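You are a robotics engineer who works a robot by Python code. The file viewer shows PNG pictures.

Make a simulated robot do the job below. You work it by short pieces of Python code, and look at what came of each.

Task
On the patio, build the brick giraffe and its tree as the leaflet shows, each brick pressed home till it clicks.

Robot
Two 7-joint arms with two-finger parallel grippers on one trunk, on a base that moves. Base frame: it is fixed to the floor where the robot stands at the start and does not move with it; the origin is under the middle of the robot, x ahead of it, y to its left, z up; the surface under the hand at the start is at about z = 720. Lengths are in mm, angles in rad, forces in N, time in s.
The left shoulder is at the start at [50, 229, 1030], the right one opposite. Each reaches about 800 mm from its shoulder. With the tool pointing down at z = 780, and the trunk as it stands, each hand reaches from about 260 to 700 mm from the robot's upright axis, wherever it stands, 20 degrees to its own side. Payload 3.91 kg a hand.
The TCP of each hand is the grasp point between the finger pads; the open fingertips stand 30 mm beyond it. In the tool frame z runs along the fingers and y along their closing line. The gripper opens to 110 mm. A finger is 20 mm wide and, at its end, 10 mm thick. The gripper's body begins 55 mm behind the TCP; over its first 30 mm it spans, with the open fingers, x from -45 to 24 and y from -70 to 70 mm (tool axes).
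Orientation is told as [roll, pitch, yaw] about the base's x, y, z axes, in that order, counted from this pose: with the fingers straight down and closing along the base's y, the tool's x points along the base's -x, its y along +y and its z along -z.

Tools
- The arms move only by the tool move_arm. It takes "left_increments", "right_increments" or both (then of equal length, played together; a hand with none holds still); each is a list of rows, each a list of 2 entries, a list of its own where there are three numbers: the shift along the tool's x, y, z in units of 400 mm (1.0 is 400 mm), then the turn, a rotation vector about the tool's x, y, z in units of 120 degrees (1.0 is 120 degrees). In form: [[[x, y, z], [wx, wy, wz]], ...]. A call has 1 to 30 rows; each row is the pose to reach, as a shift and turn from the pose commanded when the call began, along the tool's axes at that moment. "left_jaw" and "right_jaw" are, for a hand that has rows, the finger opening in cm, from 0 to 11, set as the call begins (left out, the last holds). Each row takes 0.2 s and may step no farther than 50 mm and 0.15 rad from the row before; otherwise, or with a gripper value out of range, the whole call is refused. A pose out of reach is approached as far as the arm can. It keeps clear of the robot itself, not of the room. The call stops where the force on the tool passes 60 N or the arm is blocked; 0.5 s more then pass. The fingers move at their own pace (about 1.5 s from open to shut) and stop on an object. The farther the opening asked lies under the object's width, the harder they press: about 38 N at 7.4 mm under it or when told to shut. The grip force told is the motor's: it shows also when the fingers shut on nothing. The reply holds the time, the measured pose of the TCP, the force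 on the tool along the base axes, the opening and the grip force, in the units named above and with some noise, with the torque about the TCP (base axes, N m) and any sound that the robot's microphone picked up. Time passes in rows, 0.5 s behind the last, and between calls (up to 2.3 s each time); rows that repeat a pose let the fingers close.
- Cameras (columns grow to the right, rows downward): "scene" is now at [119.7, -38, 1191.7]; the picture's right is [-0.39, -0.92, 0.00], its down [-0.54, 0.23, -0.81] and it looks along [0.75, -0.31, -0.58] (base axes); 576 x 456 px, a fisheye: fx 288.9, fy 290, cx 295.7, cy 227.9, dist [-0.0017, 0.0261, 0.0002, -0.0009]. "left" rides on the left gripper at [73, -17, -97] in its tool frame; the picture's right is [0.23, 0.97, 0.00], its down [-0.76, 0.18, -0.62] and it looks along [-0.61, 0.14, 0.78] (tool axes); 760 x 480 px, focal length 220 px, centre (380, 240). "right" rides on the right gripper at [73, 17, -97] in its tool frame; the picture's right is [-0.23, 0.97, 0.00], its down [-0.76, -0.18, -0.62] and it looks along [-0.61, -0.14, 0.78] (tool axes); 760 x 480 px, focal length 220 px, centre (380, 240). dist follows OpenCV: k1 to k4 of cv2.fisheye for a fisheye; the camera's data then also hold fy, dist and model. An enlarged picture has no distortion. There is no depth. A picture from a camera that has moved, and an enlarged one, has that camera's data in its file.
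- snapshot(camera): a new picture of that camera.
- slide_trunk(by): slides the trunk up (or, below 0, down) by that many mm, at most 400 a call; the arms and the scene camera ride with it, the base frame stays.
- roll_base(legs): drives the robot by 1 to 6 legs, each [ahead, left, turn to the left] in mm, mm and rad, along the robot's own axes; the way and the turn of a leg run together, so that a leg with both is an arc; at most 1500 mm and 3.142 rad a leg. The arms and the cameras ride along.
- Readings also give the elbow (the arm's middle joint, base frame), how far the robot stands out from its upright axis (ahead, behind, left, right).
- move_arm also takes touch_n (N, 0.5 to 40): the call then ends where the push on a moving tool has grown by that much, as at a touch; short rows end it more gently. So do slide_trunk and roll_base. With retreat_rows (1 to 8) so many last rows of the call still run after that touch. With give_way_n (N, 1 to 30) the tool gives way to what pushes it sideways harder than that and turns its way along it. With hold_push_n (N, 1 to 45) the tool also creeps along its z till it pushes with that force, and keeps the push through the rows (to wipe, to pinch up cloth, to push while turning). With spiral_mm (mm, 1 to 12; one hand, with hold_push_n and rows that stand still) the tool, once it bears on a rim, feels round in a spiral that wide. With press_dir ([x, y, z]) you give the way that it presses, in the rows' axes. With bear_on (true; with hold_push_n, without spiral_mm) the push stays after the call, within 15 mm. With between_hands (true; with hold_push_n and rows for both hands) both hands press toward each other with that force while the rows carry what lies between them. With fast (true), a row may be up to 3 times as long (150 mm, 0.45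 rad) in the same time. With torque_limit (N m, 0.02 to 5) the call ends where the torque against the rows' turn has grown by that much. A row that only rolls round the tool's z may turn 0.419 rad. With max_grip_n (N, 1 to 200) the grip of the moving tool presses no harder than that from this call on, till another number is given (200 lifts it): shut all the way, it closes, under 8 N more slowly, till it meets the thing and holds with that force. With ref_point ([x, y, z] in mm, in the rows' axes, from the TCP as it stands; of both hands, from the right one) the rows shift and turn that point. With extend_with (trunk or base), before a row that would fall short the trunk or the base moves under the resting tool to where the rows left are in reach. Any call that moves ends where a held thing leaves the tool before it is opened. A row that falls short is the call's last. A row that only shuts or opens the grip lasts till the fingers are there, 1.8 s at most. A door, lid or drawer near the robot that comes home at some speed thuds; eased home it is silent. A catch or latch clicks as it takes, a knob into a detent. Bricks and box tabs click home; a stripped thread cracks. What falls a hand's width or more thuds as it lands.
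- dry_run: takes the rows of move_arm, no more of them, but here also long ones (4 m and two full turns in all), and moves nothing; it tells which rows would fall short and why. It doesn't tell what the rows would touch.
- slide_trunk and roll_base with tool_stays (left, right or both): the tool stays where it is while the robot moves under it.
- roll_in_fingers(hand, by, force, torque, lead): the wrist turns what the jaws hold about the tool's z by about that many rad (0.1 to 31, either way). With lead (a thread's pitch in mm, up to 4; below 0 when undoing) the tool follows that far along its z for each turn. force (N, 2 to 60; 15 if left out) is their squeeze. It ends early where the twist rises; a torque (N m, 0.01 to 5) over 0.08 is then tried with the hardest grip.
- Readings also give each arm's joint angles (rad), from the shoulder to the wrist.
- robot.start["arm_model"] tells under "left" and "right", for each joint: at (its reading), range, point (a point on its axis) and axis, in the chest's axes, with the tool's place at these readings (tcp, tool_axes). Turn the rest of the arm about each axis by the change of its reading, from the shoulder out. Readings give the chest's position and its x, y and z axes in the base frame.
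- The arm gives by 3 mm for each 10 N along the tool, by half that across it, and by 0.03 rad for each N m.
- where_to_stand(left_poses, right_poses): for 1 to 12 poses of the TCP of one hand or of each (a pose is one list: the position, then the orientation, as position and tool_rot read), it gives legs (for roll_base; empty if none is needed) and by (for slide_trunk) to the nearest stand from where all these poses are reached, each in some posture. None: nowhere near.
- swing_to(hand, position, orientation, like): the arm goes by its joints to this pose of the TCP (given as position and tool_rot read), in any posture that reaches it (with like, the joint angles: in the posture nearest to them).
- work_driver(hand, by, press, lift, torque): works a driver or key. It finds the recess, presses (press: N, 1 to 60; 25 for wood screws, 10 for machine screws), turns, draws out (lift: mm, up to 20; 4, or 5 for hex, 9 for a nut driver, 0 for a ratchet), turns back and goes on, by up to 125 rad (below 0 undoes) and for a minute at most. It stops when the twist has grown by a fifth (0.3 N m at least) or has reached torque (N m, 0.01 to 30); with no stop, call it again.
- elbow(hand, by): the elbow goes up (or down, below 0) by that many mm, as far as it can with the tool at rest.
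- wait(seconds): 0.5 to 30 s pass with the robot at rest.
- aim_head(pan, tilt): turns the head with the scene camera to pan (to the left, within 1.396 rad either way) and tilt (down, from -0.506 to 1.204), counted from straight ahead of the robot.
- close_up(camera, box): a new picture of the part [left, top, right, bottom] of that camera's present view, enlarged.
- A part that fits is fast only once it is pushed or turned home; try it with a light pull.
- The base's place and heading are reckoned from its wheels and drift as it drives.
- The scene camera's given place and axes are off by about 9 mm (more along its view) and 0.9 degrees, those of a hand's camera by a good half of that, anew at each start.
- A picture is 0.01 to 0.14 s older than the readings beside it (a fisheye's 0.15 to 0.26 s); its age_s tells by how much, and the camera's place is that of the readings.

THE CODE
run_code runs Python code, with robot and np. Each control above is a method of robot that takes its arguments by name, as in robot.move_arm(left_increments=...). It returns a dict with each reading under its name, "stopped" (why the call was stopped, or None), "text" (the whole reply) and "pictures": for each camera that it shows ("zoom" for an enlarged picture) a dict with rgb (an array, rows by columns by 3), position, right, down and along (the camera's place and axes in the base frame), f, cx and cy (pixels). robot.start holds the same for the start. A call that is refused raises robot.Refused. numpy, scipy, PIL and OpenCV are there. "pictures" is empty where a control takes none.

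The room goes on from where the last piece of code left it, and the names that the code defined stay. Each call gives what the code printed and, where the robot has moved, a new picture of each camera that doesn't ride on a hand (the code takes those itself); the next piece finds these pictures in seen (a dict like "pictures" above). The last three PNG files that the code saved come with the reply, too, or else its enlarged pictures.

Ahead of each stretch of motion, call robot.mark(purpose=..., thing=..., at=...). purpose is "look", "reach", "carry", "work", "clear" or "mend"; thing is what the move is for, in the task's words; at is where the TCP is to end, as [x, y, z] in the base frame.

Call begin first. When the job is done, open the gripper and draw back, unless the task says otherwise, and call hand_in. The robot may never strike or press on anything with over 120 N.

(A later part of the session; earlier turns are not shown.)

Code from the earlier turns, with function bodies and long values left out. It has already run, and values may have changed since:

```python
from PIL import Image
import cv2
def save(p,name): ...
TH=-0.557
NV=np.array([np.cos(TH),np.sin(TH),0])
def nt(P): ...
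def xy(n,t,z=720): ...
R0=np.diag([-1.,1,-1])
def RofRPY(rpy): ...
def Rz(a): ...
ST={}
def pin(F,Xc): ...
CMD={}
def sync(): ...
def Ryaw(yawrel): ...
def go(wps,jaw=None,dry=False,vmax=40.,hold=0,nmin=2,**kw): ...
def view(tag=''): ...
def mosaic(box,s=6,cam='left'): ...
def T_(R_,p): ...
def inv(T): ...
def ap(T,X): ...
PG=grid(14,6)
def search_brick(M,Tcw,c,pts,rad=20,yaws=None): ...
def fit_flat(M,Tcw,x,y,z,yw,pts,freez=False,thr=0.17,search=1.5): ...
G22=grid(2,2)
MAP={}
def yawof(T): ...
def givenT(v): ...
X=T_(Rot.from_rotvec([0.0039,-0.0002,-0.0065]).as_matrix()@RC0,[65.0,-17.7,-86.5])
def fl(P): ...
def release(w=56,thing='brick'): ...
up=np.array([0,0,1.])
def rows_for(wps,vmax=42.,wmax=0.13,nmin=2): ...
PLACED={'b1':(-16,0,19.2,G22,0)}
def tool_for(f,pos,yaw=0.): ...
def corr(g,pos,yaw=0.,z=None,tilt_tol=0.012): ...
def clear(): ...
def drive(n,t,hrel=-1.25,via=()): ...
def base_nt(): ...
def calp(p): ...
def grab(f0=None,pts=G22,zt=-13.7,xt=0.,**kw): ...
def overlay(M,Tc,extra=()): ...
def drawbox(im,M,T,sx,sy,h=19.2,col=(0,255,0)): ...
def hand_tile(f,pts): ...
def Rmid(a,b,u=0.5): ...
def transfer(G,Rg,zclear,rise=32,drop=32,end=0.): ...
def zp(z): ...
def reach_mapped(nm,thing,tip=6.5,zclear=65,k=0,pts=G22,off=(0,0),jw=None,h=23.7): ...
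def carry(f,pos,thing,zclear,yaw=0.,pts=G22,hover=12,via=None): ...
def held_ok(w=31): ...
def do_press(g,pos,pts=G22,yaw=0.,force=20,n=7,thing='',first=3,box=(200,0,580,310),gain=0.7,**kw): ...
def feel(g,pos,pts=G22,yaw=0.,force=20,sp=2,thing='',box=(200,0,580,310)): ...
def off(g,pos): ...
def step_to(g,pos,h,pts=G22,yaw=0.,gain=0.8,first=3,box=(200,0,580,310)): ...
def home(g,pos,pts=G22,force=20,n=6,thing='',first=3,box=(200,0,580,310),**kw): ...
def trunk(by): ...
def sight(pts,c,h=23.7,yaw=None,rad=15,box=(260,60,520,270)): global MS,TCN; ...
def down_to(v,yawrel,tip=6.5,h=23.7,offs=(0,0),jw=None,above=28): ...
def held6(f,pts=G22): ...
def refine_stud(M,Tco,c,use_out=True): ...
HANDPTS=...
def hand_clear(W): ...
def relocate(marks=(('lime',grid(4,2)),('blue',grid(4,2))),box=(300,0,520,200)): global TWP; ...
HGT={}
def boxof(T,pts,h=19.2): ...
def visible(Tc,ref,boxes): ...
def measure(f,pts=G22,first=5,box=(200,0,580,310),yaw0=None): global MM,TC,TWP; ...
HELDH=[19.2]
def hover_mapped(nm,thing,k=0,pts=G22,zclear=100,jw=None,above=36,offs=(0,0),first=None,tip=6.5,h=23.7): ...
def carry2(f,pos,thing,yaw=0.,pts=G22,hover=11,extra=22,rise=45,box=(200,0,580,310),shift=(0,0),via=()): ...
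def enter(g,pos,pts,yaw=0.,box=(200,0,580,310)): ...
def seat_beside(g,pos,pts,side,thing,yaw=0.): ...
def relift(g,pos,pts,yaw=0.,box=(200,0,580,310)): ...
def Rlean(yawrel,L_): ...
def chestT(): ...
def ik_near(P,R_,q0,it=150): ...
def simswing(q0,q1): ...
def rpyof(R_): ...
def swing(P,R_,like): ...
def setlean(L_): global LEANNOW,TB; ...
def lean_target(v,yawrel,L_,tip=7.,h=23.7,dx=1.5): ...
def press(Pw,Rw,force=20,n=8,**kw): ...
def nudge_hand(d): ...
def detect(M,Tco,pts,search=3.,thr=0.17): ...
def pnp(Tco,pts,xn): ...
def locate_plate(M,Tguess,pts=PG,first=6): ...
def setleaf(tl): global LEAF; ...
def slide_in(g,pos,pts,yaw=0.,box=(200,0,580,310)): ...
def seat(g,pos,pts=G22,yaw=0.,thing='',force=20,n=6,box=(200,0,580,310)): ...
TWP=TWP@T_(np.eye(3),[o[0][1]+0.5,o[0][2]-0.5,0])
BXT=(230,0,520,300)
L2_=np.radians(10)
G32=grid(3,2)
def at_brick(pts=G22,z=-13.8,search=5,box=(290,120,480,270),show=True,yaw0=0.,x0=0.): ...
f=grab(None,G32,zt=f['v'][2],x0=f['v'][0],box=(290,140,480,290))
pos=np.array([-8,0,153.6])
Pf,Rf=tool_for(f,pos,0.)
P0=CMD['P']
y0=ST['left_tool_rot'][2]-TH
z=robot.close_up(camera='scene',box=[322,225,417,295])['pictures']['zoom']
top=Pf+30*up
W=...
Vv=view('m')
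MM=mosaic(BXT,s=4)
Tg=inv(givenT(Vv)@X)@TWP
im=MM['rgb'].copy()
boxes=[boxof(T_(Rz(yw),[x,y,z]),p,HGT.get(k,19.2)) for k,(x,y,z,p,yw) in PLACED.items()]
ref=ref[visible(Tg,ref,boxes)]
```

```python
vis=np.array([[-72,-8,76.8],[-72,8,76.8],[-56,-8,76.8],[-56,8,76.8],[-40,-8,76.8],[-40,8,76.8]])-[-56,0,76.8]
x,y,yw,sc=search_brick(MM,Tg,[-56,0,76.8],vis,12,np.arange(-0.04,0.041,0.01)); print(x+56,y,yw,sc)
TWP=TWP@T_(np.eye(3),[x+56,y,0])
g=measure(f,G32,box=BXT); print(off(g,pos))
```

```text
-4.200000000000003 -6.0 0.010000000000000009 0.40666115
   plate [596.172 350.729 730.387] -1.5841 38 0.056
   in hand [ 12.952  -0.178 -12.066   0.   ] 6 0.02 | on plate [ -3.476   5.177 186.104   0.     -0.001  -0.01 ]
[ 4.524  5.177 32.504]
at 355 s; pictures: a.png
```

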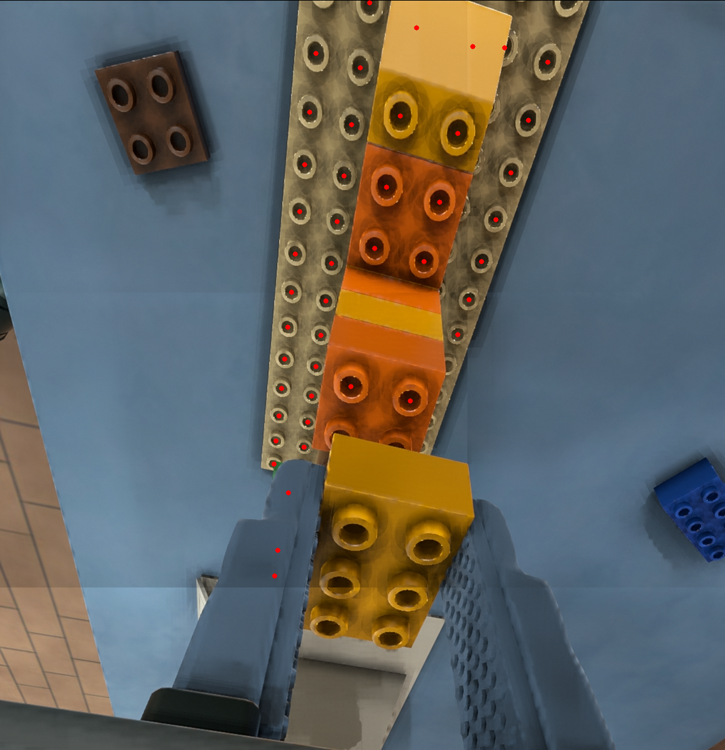

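```python
Tn=TC@T_(np.eye(3),[-16,0,134.4]); p2=np.array([[-8,-8,0],[-8,8,0.]])
fn=fit_flat(MM,TC,-24,0,134.4,0.,np.array([[0,-8,0],[0,8,0.]]),False,search=2.5); print(fn['v'],fn['n'])
P,R_,d,rv=corr(g,pos,0.,z=pos[2]+8.5)
robot.mark(purpose='carry',thing='yellow 2x3 head brick',at=fl(P-8.5*up))
go([(P,R_,14)])
g=measure(g,G32,box=BXT,first=3); print(off(g,pos))
```

```text
[-23.995  -0.05  134.4     0.003] 2
base [ 86.5 210.2] -0.936 chest z 1243.3 | tcp [595.4 372.5 902.8] rot [0.005, -0.17, -2.14] yawrel -1.583 elbow [ 503.1  501.9 1358. ] q [0.354, 2.044, -1.45, 2.065, 1.866, -0.33, -0.862] w 30.5 F [-0.3, -0.6, 0.0] grip 37.6 stopped None
   err [-1.3  0.4 -0.4] []
   plate [596.409 351.861 729.961] -1.5838 34 0.053
   in hand [ 12.91   -0.184 -12.036   0.   ] 6 0.022 | on plate [ -8.162  -0.774 161.101   0.003   0.005   0.   ]
[-0.162 -0.774  7.501]
at 356 s; pictures: scene, a.png
```

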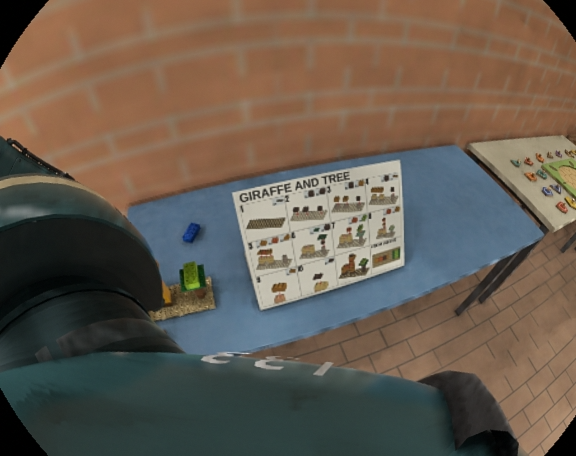

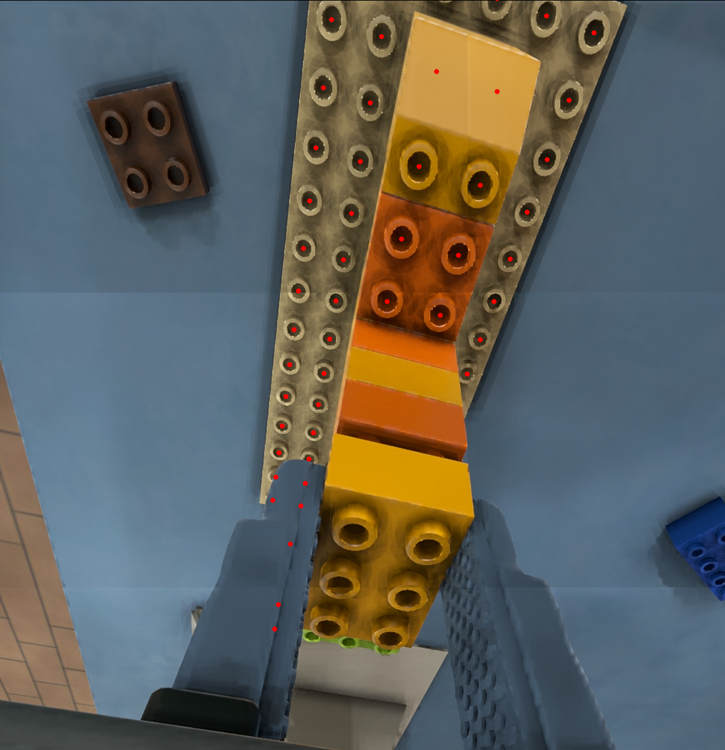

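```python
g,ok=seat(g,pos,G32,0.,thing='yellow 2x3 head brick',box=BXT); print(ok)
```

```text
cmd [ 0.162  0.774 -5.101] F [0.1, 0.9, 2.1] elbow [ 507.  507. 1355.] []
   plate [595.662 352.493 729.459] -1.5841 34 0.053
   in hand [ 12.902  -0.192 -12.029   0.   ] 6 0.026 | on plate [ -7.73    0.005 156.631   0.003   0.004   0.001]
   now off [0.27  0.005 3.031]
base [ 86.461 210.176] -0.936 chest z 1242.1 | tcp [597.015 372.515 896.4  ] rot [0.007, -0.174, -2.142] yawrel -1.585 elbow [ 508.302  503.991 1352.   ] q [0.349, 2.016, -1.459, 2.044, 1.857, -0.314, -0.86] w 30.5 F [1.8, 2.0, 22.0] grip 38.1 stopped None
    1.4 s ['heard: click'] torque [-0.03, 0.2, -0.03]
   plate [597.32  352.704 730.102] -1.5828 34 0.049
   in hand [ 12.899  -0.195 -12.018   0.   ] 6 0.036 | on plate [ -7.682  -0.136 153.321   0.006   0.001   0.002]
   SEATED [ 0.318 -0.136 -0.279]
True
at 358 s; pictures: scene, a.png
```

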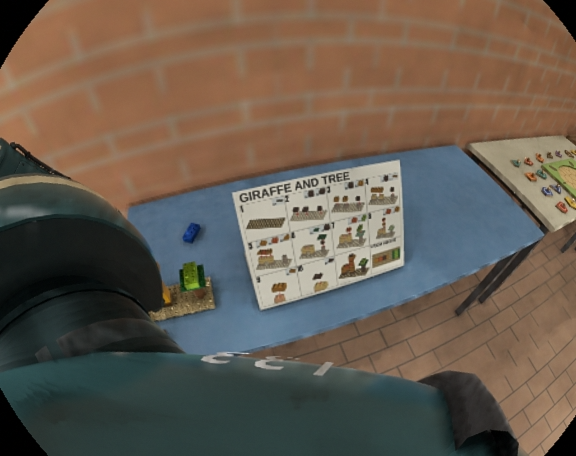

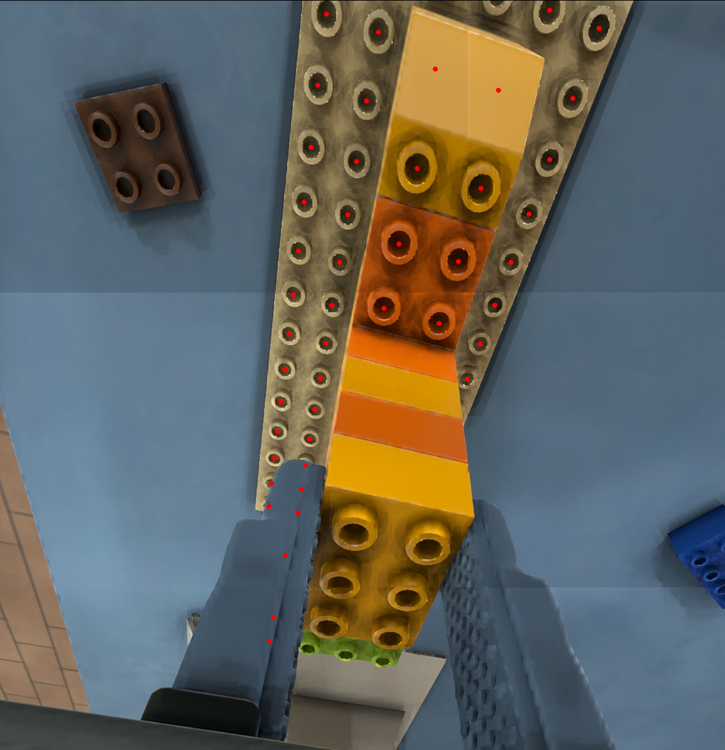

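```python
PLACED['y23']=(-8,0,153.6,G32,0.)
print(HANDPTS)
fb=fit_flat(MM,TC,-40.85,-101.1,0.,0.3885,G22,True,search=3); print(fb['v'],fb['n'],fb['err'])
fb2=fit_flat(MM,TC,-40.85,-101.1,0.,0.3885,G22,False,search=3); print(fb2['v'],fb2['n'],fb2['err'])
import os,glob
print(sorted(glob.glob('*.png'))[:80])
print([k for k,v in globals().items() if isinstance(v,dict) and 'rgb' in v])
print(type(robot.start['pictures']), robot.start['pictures'].keys())
Image.fromarray(robot.start['pictures']['scene']['rgb']).resize((1152,912)).save('s0.png')
```

```text
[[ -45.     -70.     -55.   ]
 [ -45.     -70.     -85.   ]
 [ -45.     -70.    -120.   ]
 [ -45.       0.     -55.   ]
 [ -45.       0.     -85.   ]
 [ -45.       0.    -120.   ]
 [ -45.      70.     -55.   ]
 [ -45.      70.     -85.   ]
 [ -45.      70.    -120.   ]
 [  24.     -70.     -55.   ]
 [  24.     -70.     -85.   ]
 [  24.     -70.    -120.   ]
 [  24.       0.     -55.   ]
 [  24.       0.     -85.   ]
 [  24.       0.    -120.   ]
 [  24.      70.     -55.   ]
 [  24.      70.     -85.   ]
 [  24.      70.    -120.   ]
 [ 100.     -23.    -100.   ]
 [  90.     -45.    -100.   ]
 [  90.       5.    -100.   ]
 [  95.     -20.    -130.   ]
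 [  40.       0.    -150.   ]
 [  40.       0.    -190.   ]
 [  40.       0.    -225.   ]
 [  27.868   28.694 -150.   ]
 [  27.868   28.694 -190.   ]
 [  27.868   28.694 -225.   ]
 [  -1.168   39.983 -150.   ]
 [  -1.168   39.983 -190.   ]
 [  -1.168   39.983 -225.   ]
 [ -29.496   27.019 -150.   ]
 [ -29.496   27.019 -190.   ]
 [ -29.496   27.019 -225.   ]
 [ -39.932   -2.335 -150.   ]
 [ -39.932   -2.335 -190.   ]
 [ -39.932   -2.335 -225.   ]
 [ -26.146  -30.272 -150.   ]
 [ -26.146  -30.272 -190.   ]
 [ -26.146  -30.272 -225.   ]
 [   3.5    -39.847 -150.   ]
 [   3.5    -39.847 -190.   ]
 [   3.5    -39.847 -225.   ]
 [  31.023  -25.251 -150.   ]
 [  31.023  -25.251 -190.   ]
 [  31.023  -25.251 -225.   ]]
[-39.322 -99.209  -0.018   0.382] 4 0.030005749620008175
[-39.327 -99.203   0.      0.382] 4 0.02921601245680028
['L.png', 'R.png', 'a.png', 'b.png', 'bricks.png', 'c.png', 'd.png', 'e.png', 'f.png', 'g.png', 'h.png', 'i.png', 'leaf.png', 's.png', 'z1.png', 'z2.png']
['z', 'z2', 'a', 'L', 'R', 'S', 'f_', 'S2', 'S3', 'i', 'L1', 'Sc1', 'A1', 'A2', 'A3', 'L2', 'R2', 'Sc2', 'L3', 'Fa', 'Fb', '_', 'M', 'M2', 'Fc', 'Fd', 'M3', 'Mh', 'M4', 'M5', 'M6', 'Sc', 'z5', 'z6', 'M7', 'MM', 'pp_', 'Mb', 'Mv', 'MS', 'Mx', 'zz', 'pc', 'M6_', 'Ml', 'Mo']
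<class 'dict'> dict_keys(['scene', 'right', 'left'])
at 358 s; pictures: s0.png
```

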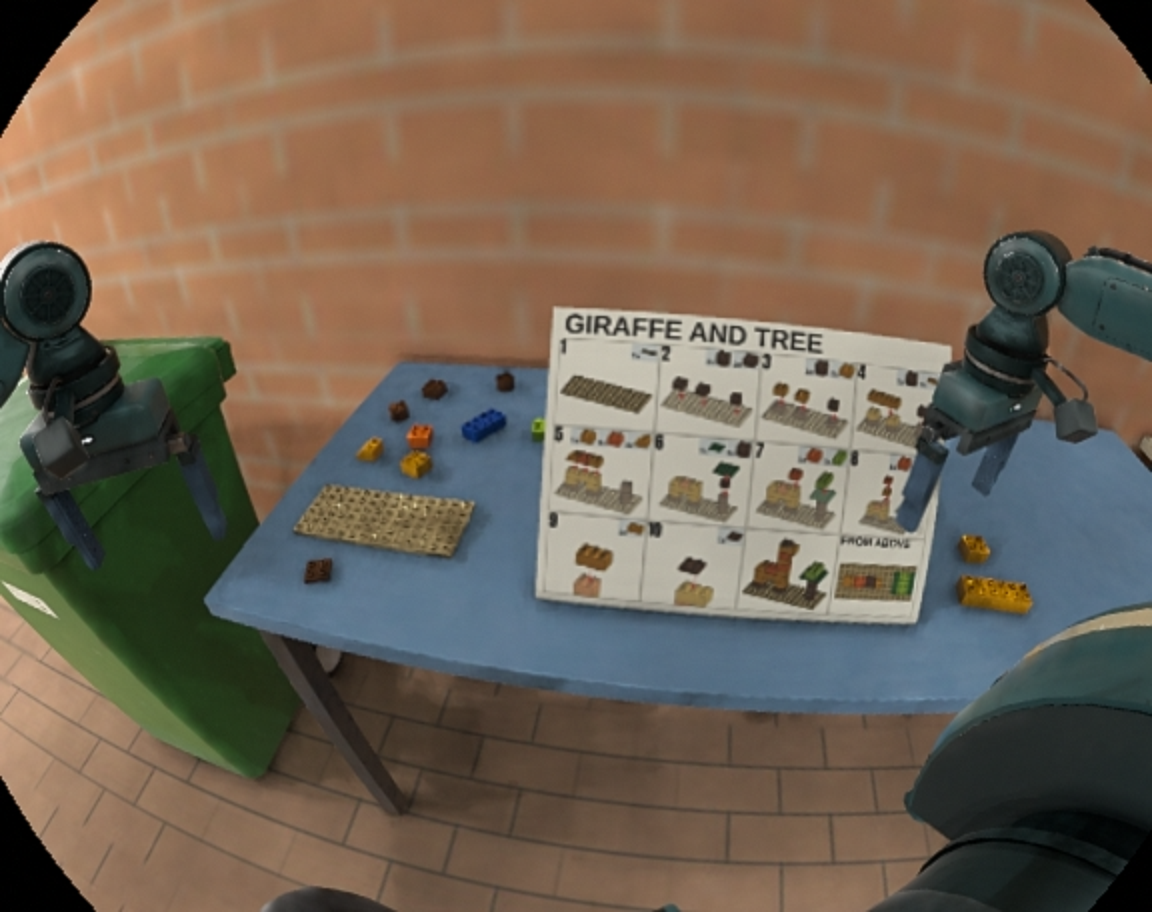

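```python
S0=robot.start['pictures']['scene']; print({k:v for k,v in S0.items() if k!='rgb'})
def proj_fe(S,Pw):
    d=np.atleast_2d(Pw)-np.array(S['position']); c=np.c_[d@np.array(S['right']),d@np.array(S['down']),d@np.array(S['along'])]
    r=np.hypot(c[:,0],c[:,1]); th=np.arctan2(r,c[:,2]); k=S['dist']; td=th*(1+k[0]*th**2+k[1]*th**4+k[2]*th**6+k[3]*th**8)
    return np.c_[S['cx']+S['f']*td*c[:,0]/r,S['cy']+S['fy']*td*c[:,1]/r]
tiles=[]
for hand,box in (('left',(0,110,140,300)),('right',(436,100,576,290))):
    Pt=np.array(robot.start[hand+'_position']); Rt=RofRPY(robot.start[hand+'_tool_rot'])
    s=6; im=np.array(Image.fromarray(S0['rgb']).crop(box).resize(((box[2]-box[0])*s,(box[3]-box[1])*s),Image.BICUBIC)); im=(255*(im/255.)**0.6).astype(np.uint8).copy()
    def ln(a,b,col):
        q=(proj_fe(S0,np.linspace(a,b,8)@Rt.T+Pt)+0.5-box[:2])*s
        cv2.polylines(im,[q.astype(np.int32)],False,col,1,cv2.LINE_AA)
    for zz_,col in ((-55,(255,0,0)),(-85,(255,255,0)),(-120,(0,255,0))):
        cs=[[-45,-70,zz_],[-45,70,zz_],[24,70,zz_],[24,-70,zz_]]
        for i_ in range(4): ln(cs[i_],cs[(i_+1)%4],col)
    for sy in (-1,1): ln([-10,sy*55,30],[10,sy*55,30],(255,0,255))
    tiles.append(im)
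Image.fromarray(np.hstack(tiles)).save('a.png')
```

```text
{'position': array([ 119.7,  -38. , 1191.7]), 'right': array([-0.387, -0.922,  0.   ]), 'down': array([-0.538,  0.226, -0.812]), 'along': array([ 0.749, -0.315, -0.583]), 'f': 288.9, 'cx': 295.7, 'cy': 227.9, 'fy': 290.0, 'dist': array([-0.002,  0.026,  0.   , -0.001]), 'model': 'fisheye', 'age_s': 0.209}
at 358 s; pictures: a.png
```

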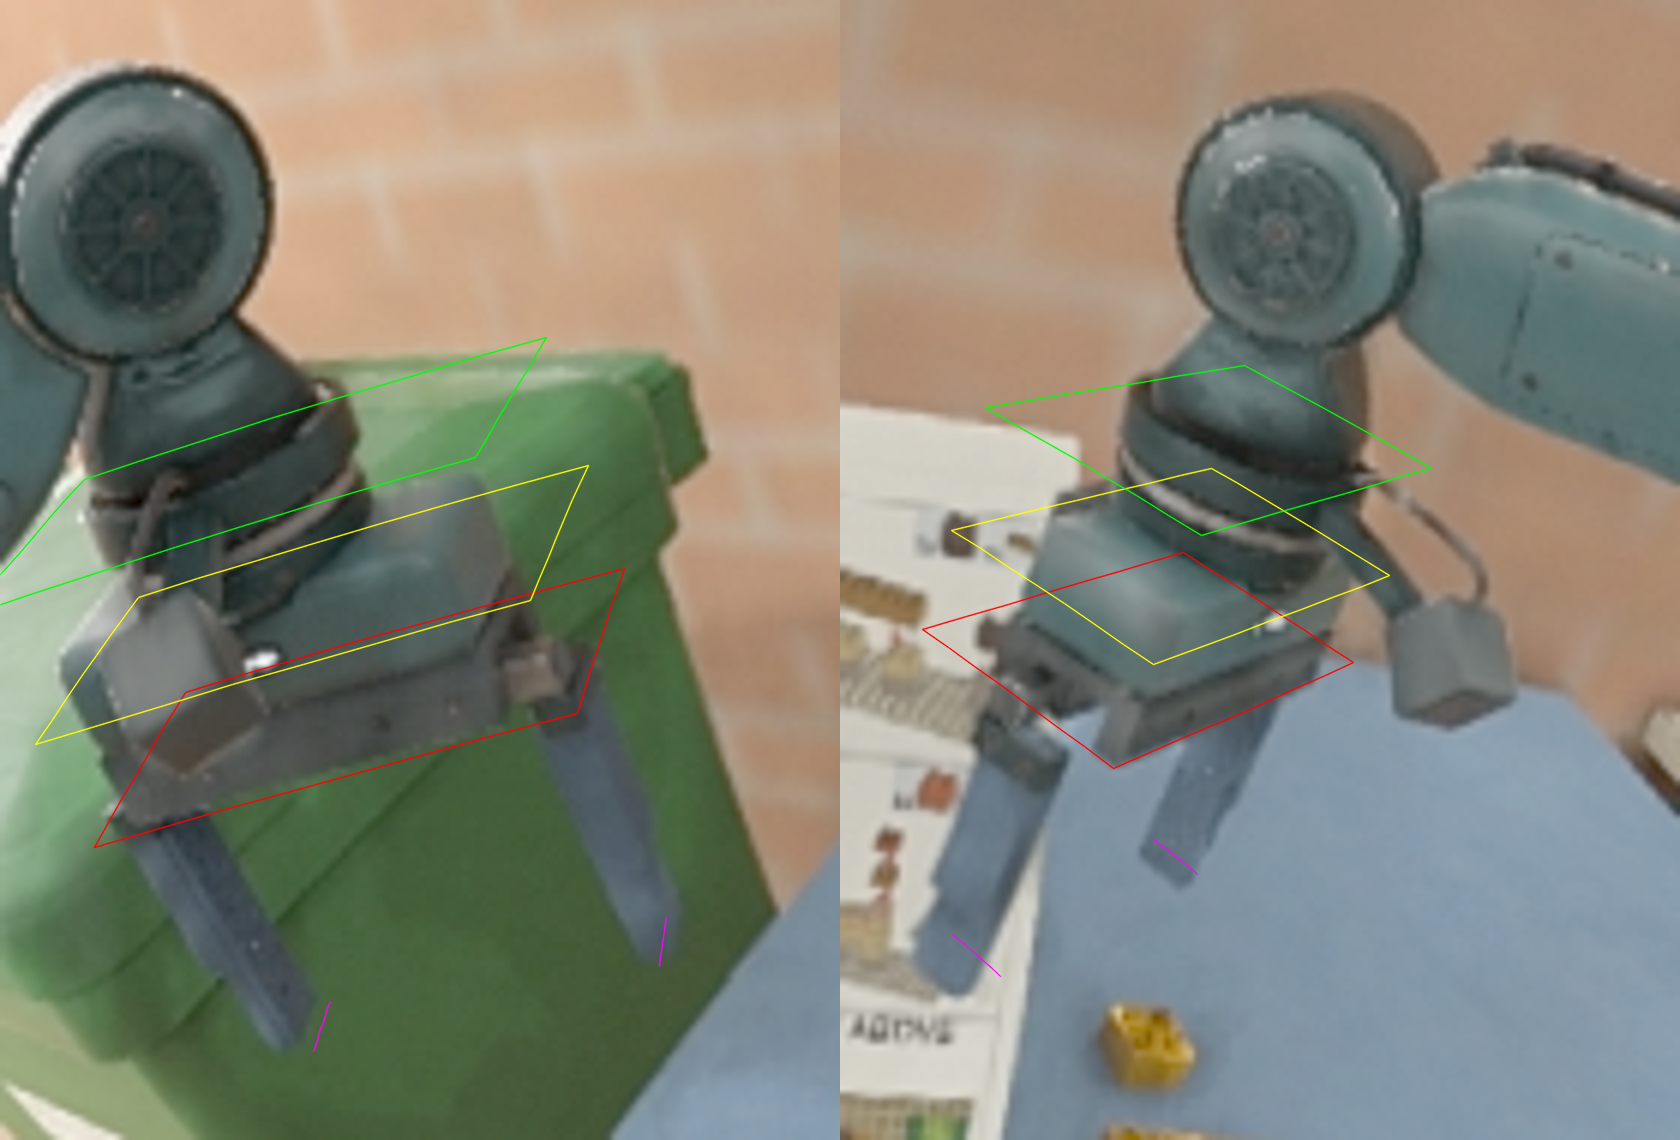

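```python
MAP['bp']=np.array([-39.32,-99.2,0.,0.382])
def model_clear(W,jw=54,held=None):
    rows,P,R_=rows_for(W); Ti=inv(TWP); out=[]
    hp=[[x,y,z] for x in np.linspace(-45,24,6) for y in np.linspace(-70,70,11) for z in (-55,-70,-85,-100)]
    hp+=[[x,s*y,z] for x in (-10,0,10) for s in (-1,1) for y in (jw/2,jw/2+12) for z in np.linspace(-55,30,9)]
    hp=np.vstack([hp,HANDPTS[18:]]+([held] if held is not None else []))
    for p,r_ in zip(P,R_):
        Q_=ap(Ti,hp@r_.T+p); dm=1e9
        for k,(x,y,z,pts,yw) in PLACED.items():
            c=ap(T_(Rz(yw),[x,y,z]),pts); lo=np.r_[c.min(0)[:2]-8,z-4.5-HGT.get(k,19.2)]; hi=np.r_[c.max(0)[:2]+8,z]
            dm=min(dm,np.linalg.norm(np.maximum(0,np.maximum(lo-Q_,Q_-hi)),axis=1).min())
        out.append(round(dm))
    print('   to model',out,robot.dry_run(left_increments=rows)['text'])
v=MAP['bp']; Gb=ap(TWP,np.r_[v[:2],-10.9+1+30])[0]; ywb=yawof(TWP)-TH+v[3]+np.pi/2
print(nt(Gb),ywb)
def path_b():
    P0=CMD['P']; y0=rpyof(CMD['R'])[2]-TH
    A=P0+30*up; B=A*0.62+Gb*0.38; B[2]=A[2]+3; C=A*0.04+Gb*0.96; C[2]=868
    return [(A,CMD['R'],24),(B,Rlean(y0*0.55+ywb*0.45,L2_*0.55)),(C,Rlean(y0*0.08+ywb*0.92,0.01)),(Gb+66*up,Ryaw(ywb)),(Gb+30*up,Ryaw(ywb),28)]
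sync(); W=path_b(); model_clear(W+[(Gb,Ryaw(ywb))]); print(ik_near(Gb,Ryaw(ywb),ST['left_joint angles']))
```

```text
[498.597 393.208 750.202] 0.3700392267869219
   to model [11, 16, 15, 14, 15, 16, 17, 17, 19, 21, 28, 39, 51, 57, 60, 45, 17, 15, 15, 18] every row is in reach
(array([ 0.173,  1.567, -1.592,  1.958,  0.386, -0.418,  2.519]), np.float64(1.2789769243681803e-13))
at 358 s; pictures: scene
```

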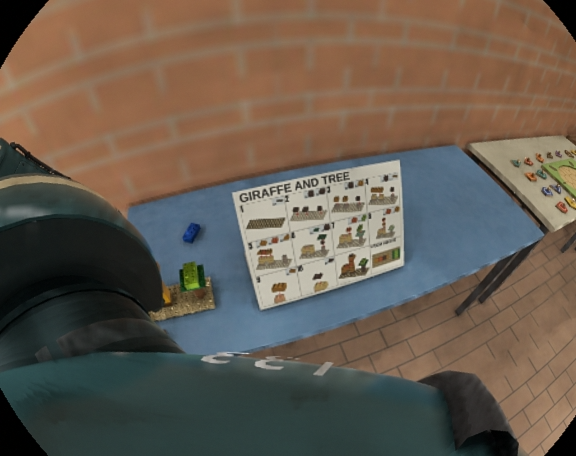

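```python
release(54,'yellow 2x3 head brick')
gq=measure(g,G32,box=BXT,first=3); print('head after release',off(gq,pos))
setlean(0.)
Gb=ap(TWP,np.r_[v[:2],-10.9+1+30])[0]; ywb=yawof(TWP)-TH+v[3]+np.pi/2
def path_b():
    P0=CMD['P']; y0=rpyof(CMD['R'])[2]-TH
    A=P0+34*up; B=A*0.62+Gb*0.38; B[2]=A[2]+2; C=A*0.02+Gb*0.98; C[2]=868
    return [(A,CMD['R'],24),(B,Rlean(y0*0.55+ywb*0.45,L2_*0.55)),(C,Rlean(y0*0.06+ywb*0.94,0.01)),(Gb+66*up-3*NV,Ryaw(ywb)),(Gb+28*up,Ryaw(ywb),26)]
W=path_b(); model_clear(W)
```

```text
unloaded F [-0.1, -0.3, 2.7] []
base [ 86.461 210.176] -0.936 chest z 1241.9 | tcp [597.844 374.209 894.5  ] rot [0.005, -0.177, -2.14] yawrel -1.583 elbow [ 509.745  504.889 1353.9  ] q [0.356, 2.018, -1.466, 2.042, 1.864, -0.314, -0.869] w 54.0 F [0.8, -0.1, -0.2] grip 0.1 stopped None
    []
   plate [598.216 352.606 729.113] -1.5839 45 0.061
   in hand [ 13.346  -0.831 -10.671   0.   ] 6 0.024 | on plate [ -7.859  -0.023 153.44    0.003   0.      0.001]
head after release [ 0.141 -0.023 -0.16 ]
   to model [10, 18, 17, 16, 17, 18, 19, 19, 21, 23, 28, 37, 48, 55, 58, 54, 32, 18, 17, 15] every row is in reach
at 360 s; pictures: scene, a.png
```

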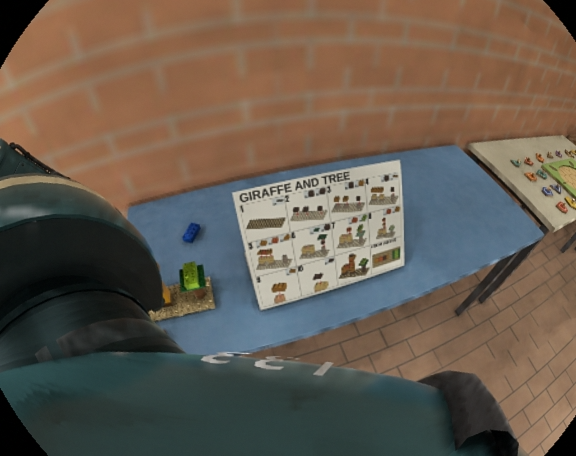

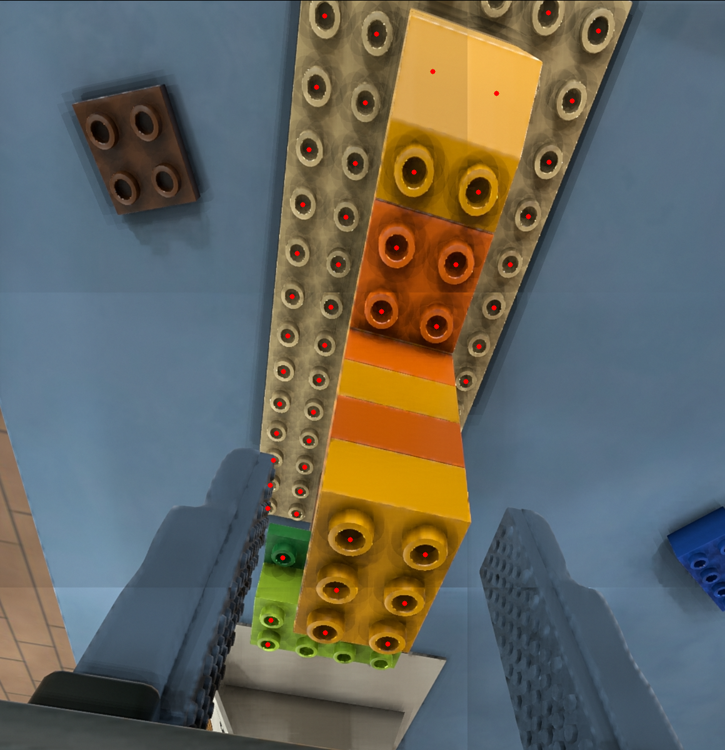

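```python
robot.mark(purpose='reach',thing='brown 2x2 plate',at=fl(Gb))
go(W); clear()
fb=at_brick(G22,z=-20.2-28,search=8,box=(280,60,500,260)); print(fb['v'])
p=robot.snapshot(camera='left')['pictures']['left']; Image.fromarray(p['rgb']).save('L.png')
```

```text
base [ 86.5 210.2] -0.936 chest z 1241.4 | tcp [498.8 394.4 776.5] rot [0.006, 0.0, -0.188] yawrel 0.369 elbow [ 534.8  504.4 1245.6] q [0.871, 1.674, -2.229, 2.047, 0.511, -0.463, 2.342] w 54.0 F [0.0, 0.0, 0.2] grip 0.0 stopped None
   err [-0.   1.4 -0.7] []
   axis to leaflet: upper 453 fore 298 hand 269 body 217 cam 264 shoulder [ 300.  304. 1241.]
   in hand [ -1.254  -0.702 -46.119   0.001] 4 0.025 0.41
[ -1.254  -0.702 -46.119   0.001]
at 364 s; pictures: scene, a.png, L.png
```

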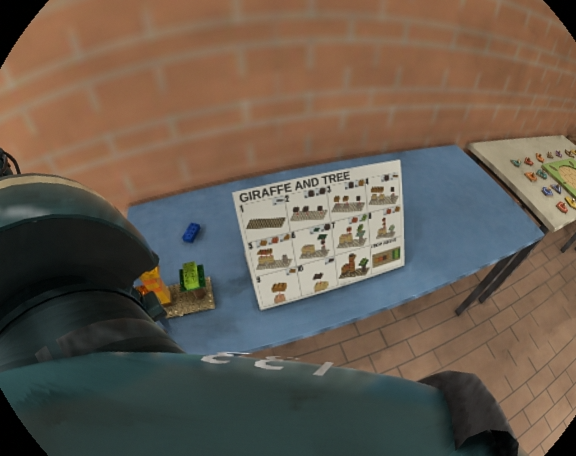

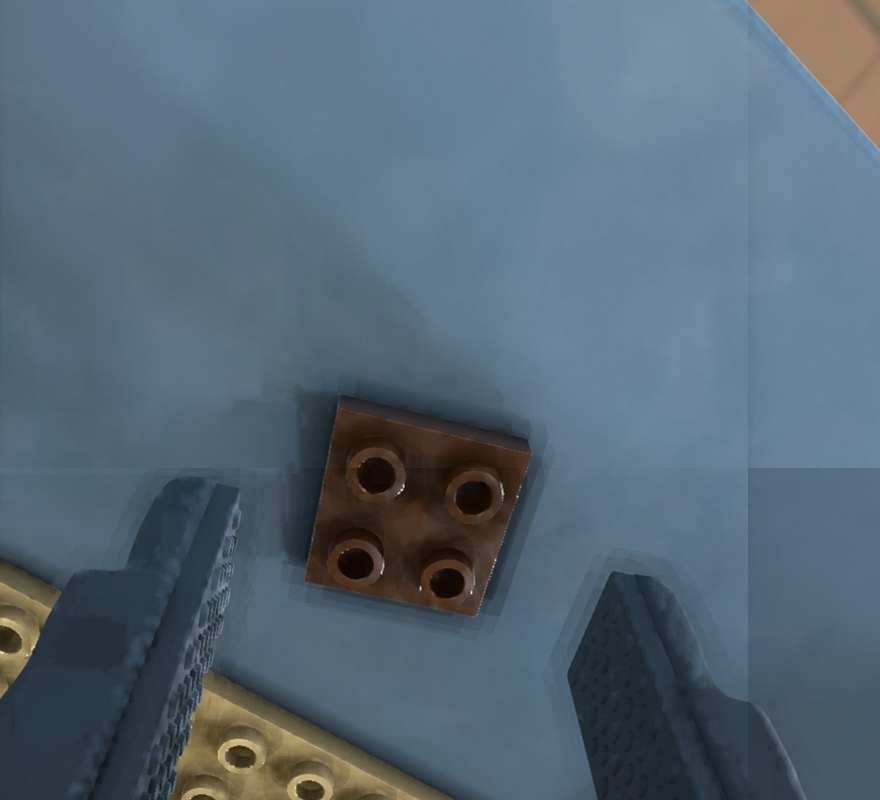

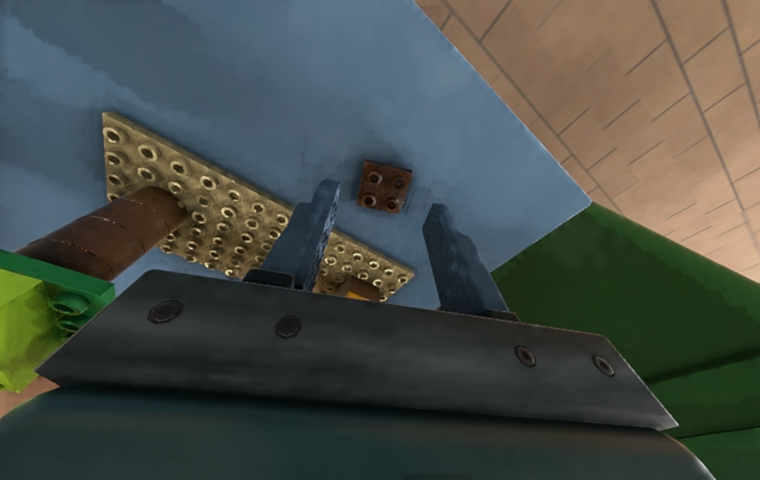

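```python
P=CMD['P']+CMD['R']@R0@np.array([-1.3,-0.4,-26.1])
go([(P,CMD['R'],12)])
fb=at_brick(G22,z=-20.2,search=4); print(fb['v'])
```

```text
base [ 86.5 210.2] -0.936 chest z 1241.4 | tcp [497.  391.6 751.4] rot [0.006, 0.0, -0.188] yawrel 0.369 elbow [ 549.9  482.4 1221.1] q [0.855, 1.566, -2.276, 1.969, 0.38, -0.429, 2.525] w 54.0 F [0.4, 0.2, -0.1] grip 0.1 stopped None
   err [-1.7  0.1  0.3] []
   in hand [  1.062   0.237 -20.348   0.002] 4 0.041 0.41
[  1.062   0.237 -20.348   0.002]
at 366 s; pictures: scene, a.png
```

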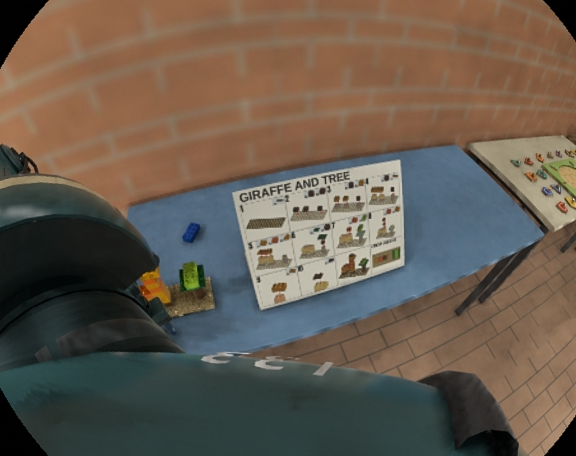

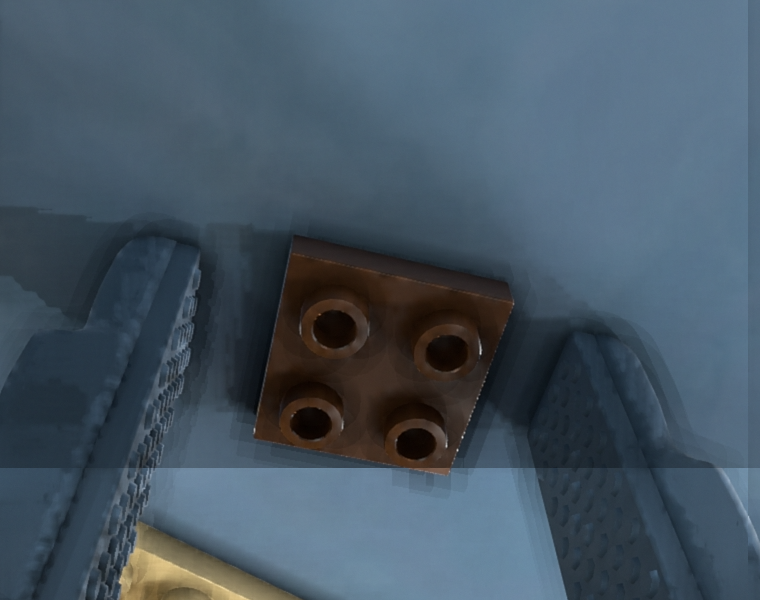

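```python
HELDH[0]=6.4
f=grab(None,G22,zt=-20.3); held_ok(); print(f['v'])
T6,_m=held6(f,G22)
pos=np.array([-16,0,160.0])
Pf,Rf=tool_for(f,pos,-np.pi/2); print(nt(Pf),rpyof(Rf)[2]-TH)
Pf,Rf=tool_for(f,pos,0.); print(nt(Pf),rpyof(Rf)[2]-TH)
```

```text
base [ 86.461 210.176] -0.936 chest z 1241.4 | tcp [497.045 391.543 751.1  ] rot [0.006, 0.0, -0.188] yawrel 0.369 elbow [ 552.903  481.935 1222.   ] q [0.855, 1.566, -2.274, 1.969, 0.38, -0.429, 2.527] w 30.8 F [1.2, 0.0, 0.4] grip 38.2 stopped None
    []
   in hand [  0.995  -0.139 -20.051   0.008] 4 0.084 0.41
[  0.995  -0.139 -20.051   0.008]
   6dof [  1.1293  -0.1207 -20.2614  -0.0019  -0.0081   0.0073] 4 0.028
[599.4175 368.4442 909.1634] 3.120387484854256
[598.5863 369.5959 909.1634] -1.5920014955304338
at 366 s; pictures: scene, a.png
```

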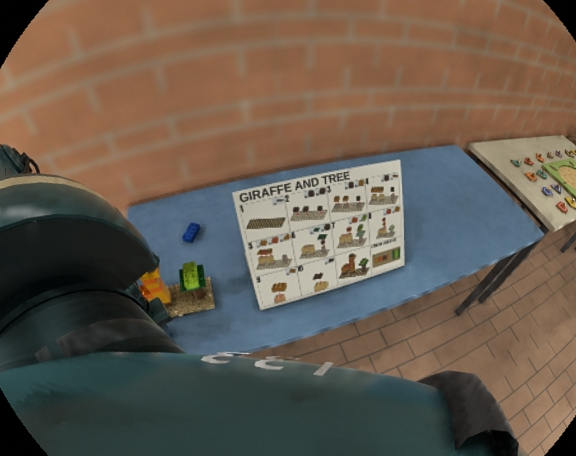

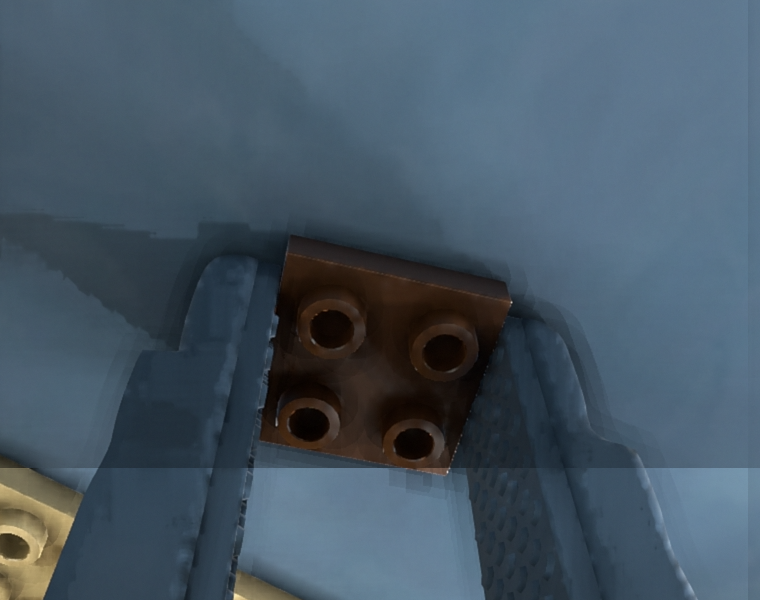

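```python
P0=CMD['P']; y0=rpyof(CMD['R'])[2]-TH; y1=rpyof(Rf)[2]-TH
C=P0*0.98+Pf*0.02; C[2]=872; B=P0*0.65+Pf*0.35; B[2]=Pf[2]+27
W=[(P0+62*up-3*NV,CMD['R'],34),(C,Ryaw(y0*0.92+y1*0.08)),(B,Ryaw(y0*0.45+y1*0.55)),(Pf+26*up,Rf),(Pf+10*up,Rf,18)]
heldp=np.array([[x,y,31.] for x in (-17,0,17) for y in (-16,0,16)])
model_clear(W,jw=31,held=heldp); hand_clear(W)
print(ik_near(Pf,Rf,[0.356, 2.018, -1.466, 2.042, 1.864, -0.314, -0.869]))
```

```text
to model [18, 19, 30, 56, 59, 56, 51, 46, 42, 37, 33, 26, 23, 22, 22, 22, 22, 14, 5] every row is in reach
   hand to leaflet 195, to wall 373 19 rows: every row is in reach
(array([ 0.2947,  2.0268, -1.2961,  2.1039,  1.5369, -0.5386, -0.4795]), np.float64(5.309613496896589e-13))
at 366 s; pictures: scene
```

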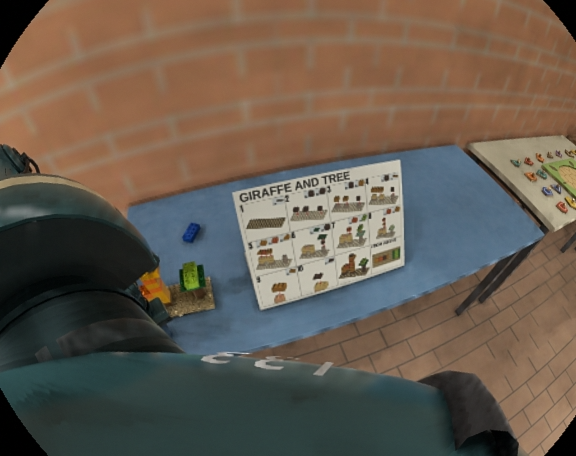

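```python
robot.mark(purpose='carry',thing='brown 2x2 plate',at=fl(Pf))
go(W); held_ok(); clear()
g=measure(f,G22,box=BXT,first=5); print(off(g,pos))
```

```text
base [ 86.5 210.2] -0.936 chest z 1243.9 | tcp [598.6 366.6 918.3] rot [-0.001, 0.006, -2.149] yawrel -1.592 elbow [ 521.3  475.6 1380.8] q [0.072, 2.086, -1.15, 2.119, 1.616, -0.442, -0.485] w 30.8 F [-0.3, -0.4, -0.2] grip 38.0 stopped None
   err [-1.6 -2.5 -0.9] []
   axis to leaflet: upper 480 fore 279 hand 242 body 237 cam 331 shoulder [ 300.  304. 1244.]
   plate [597.214 353.059 731.284] -1.5833 42 0.068
   in hand [  0.795  -0.282 -19.732   0.005] 4 0.036 | on plate [-13.931   1.316 168.324  -0.005   0.007  -0.002]
[2.069 1.316 8.324]
at 371 s; pictures: scene, a.png
```

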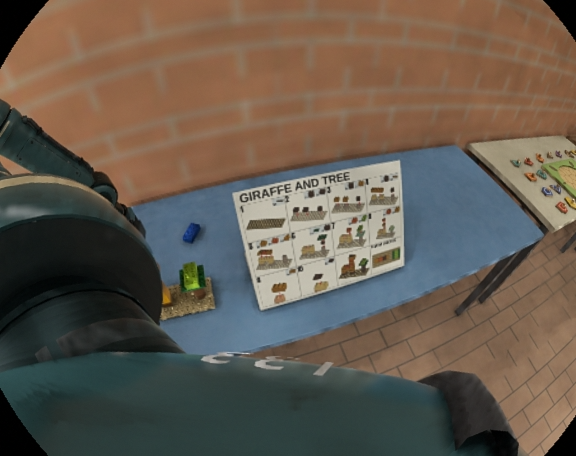

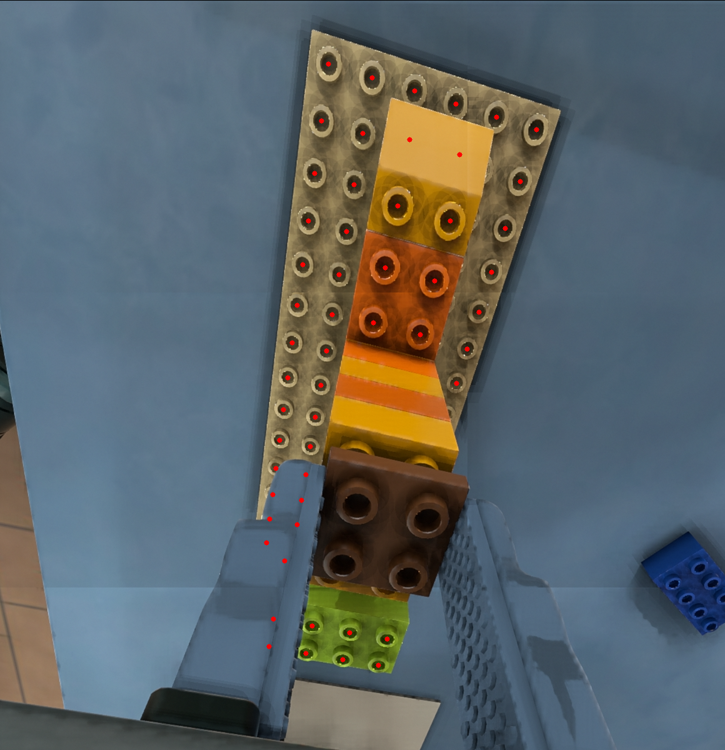

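```python
g,ok=seat(g,pos,G22,0.,thing='brown 2x2 plate',box=BXT); print(ok)
```

```text
cmd [-2.069 -1.316 -2.324] F [0.2, -0.2, 0.1] elbow [ 521.  476. 1381.] []
   plate [596.923 352.234 729.933] -1.5839 42 0.077
   in hand [  0.803  -0.283 -19.736   0.005] 4 0.04 | on plate [-16.187  -0.847 166.733  -0.003   0.007  -0.002]
   now off [-0.187 -0.847  6.733]
   cmd [ 0.187  0.847 -4.333] F [-0.7, -0.6, 1.5] elbow [ 527.  471. 1379.] []
   plate [597.022 352.933 730.711] -1.5853 42 0.061
   in hand [  0.807  -0.28  -19.745   0.005] 4 0.038 | on plate [-16.119   0.016 163.133  -0.004   0.006  -0.   ]
   now off [-0.119  0.016  3.133]
base [ 86.461 210.176] -0.936 chest z 1243.9 | tcp [597.38 369.09 910.1 ] rot [0.005, 0.007, -2.147] yawrel -1.59 elbow [ 528.105  472.381 1373.   ] q [0.058, 2.058, -1.157, 2.105, 1.566, -0.424, -0.445] w 30.8 F [-0.4, 1.9, 21.1] grip 38.4 stopped None
    1.6 s ['heard: click'] torque [-0.07, 0.05, 0.02]
   plate [596.716 353.867 731.495] -1.5846 44 0.06
   in hand [  0.807  -0.279 -19.752   0.005] 4 0.032 | on plate [-15.926   0.009 159.772   0.003   0.007  -0.001]
   SEATED [ 0.074  0.009 -0.228]
True
at 374 s; pictures: scene, a.png
```

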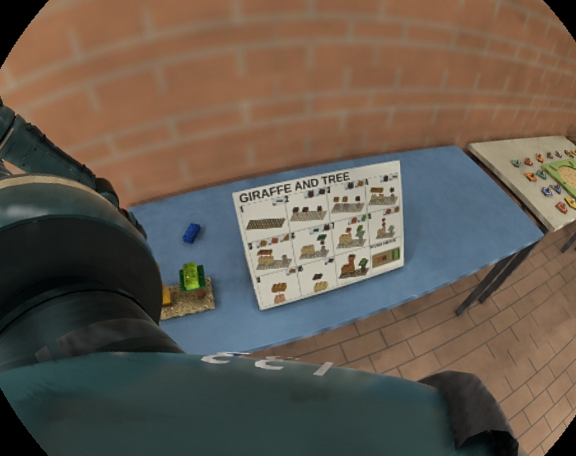

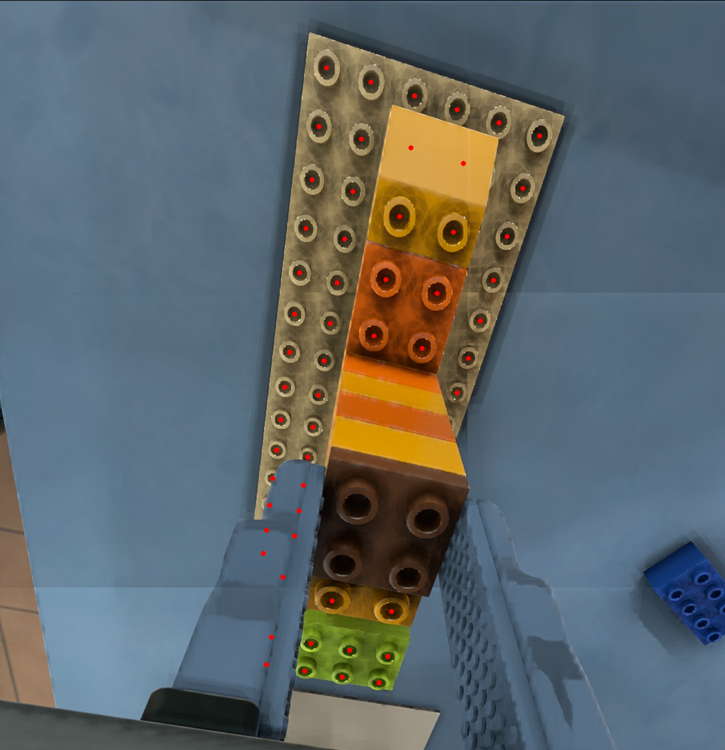

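```python
release(60,'brown 2x2 plate')
gq=measure(g,G22,box=BXT,first=3); print('after release',off(gq,pos))
PLACED['bp']=(-16,0,160.0,G22,0.); HGT['bp']=6.4
E=xy(540,395,1000)
W=[(CMD['P']+32*up,CMD['R'],22),(E,CMD['R'],30)]
model_clear(W,jw=60)
if robot.dry_run(left_increments=rows_for(W)[0])['text']=='every row is in reach':
    robot.mark(purpose='clear',thing='finished giraffe and tree',at=fl(E))
    go(W); clear()
    p=robot.snapshot(camera='left')['pictures']['left']; Image.fromarray(p['rgb']).save('L.png')
    z=robot.close_up(camera='scene',box=[135,245,235,335])['pictures']['zoom']; Image.fromarray(z['rgb']).save('z1.png')
```

```text
unloaded F [-1.3, -0.2, 3.8] []
base [ 86.461 210.176] -0.936 chest z 1242.7 | tcp [595.931 370.661 910.   ] rot [0.003, 0.003, -2.147] yawrel -1.59 elbow [ 527.686  468.704 1375.3  ] q [0.059, 2.065, -1.161, 2.11, 1.574, -0.421, -0.452] w 59.8 F [-0.1, -0.7, 0.1] grip 0.0 stopped None
    []
   plate [597.103 353.457 730.918] -1.5858 54 0.076
   in hand [  0.842  -0.268 -19.886   0.006] 4 0.014 | on plate [-16.118   0.118 159.961   0.002   0.005   0.001]
after release [-0.118  0.118 -0.039]
   to model [13, 23, 38, 56, 72, 79] every row is in reach
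base [ 86.5 210.1] -0.936 chest z 1242.7 | tcp [ 539.9  393.8 1000.5] rot [-0.001, 0.006, -2.148] yawrel -1.591 elbow [ 439.   478.6 1463.8] q [0.269, 2.442, -1.339, 2.391, 1.822, -0.435, -0.74] w 59.8 F [0.0, -0.6, -0.3] grip 0.0 stopped None
   err [-0.7 -0.9  0.5] []
   axis to leaflet: upper 481 fore 358 hand 290 body 286 cam 393 shoulder [ 301.  303. 1243.]
at 377 s; pictures: scene, a.png, L.png, z1.png
```

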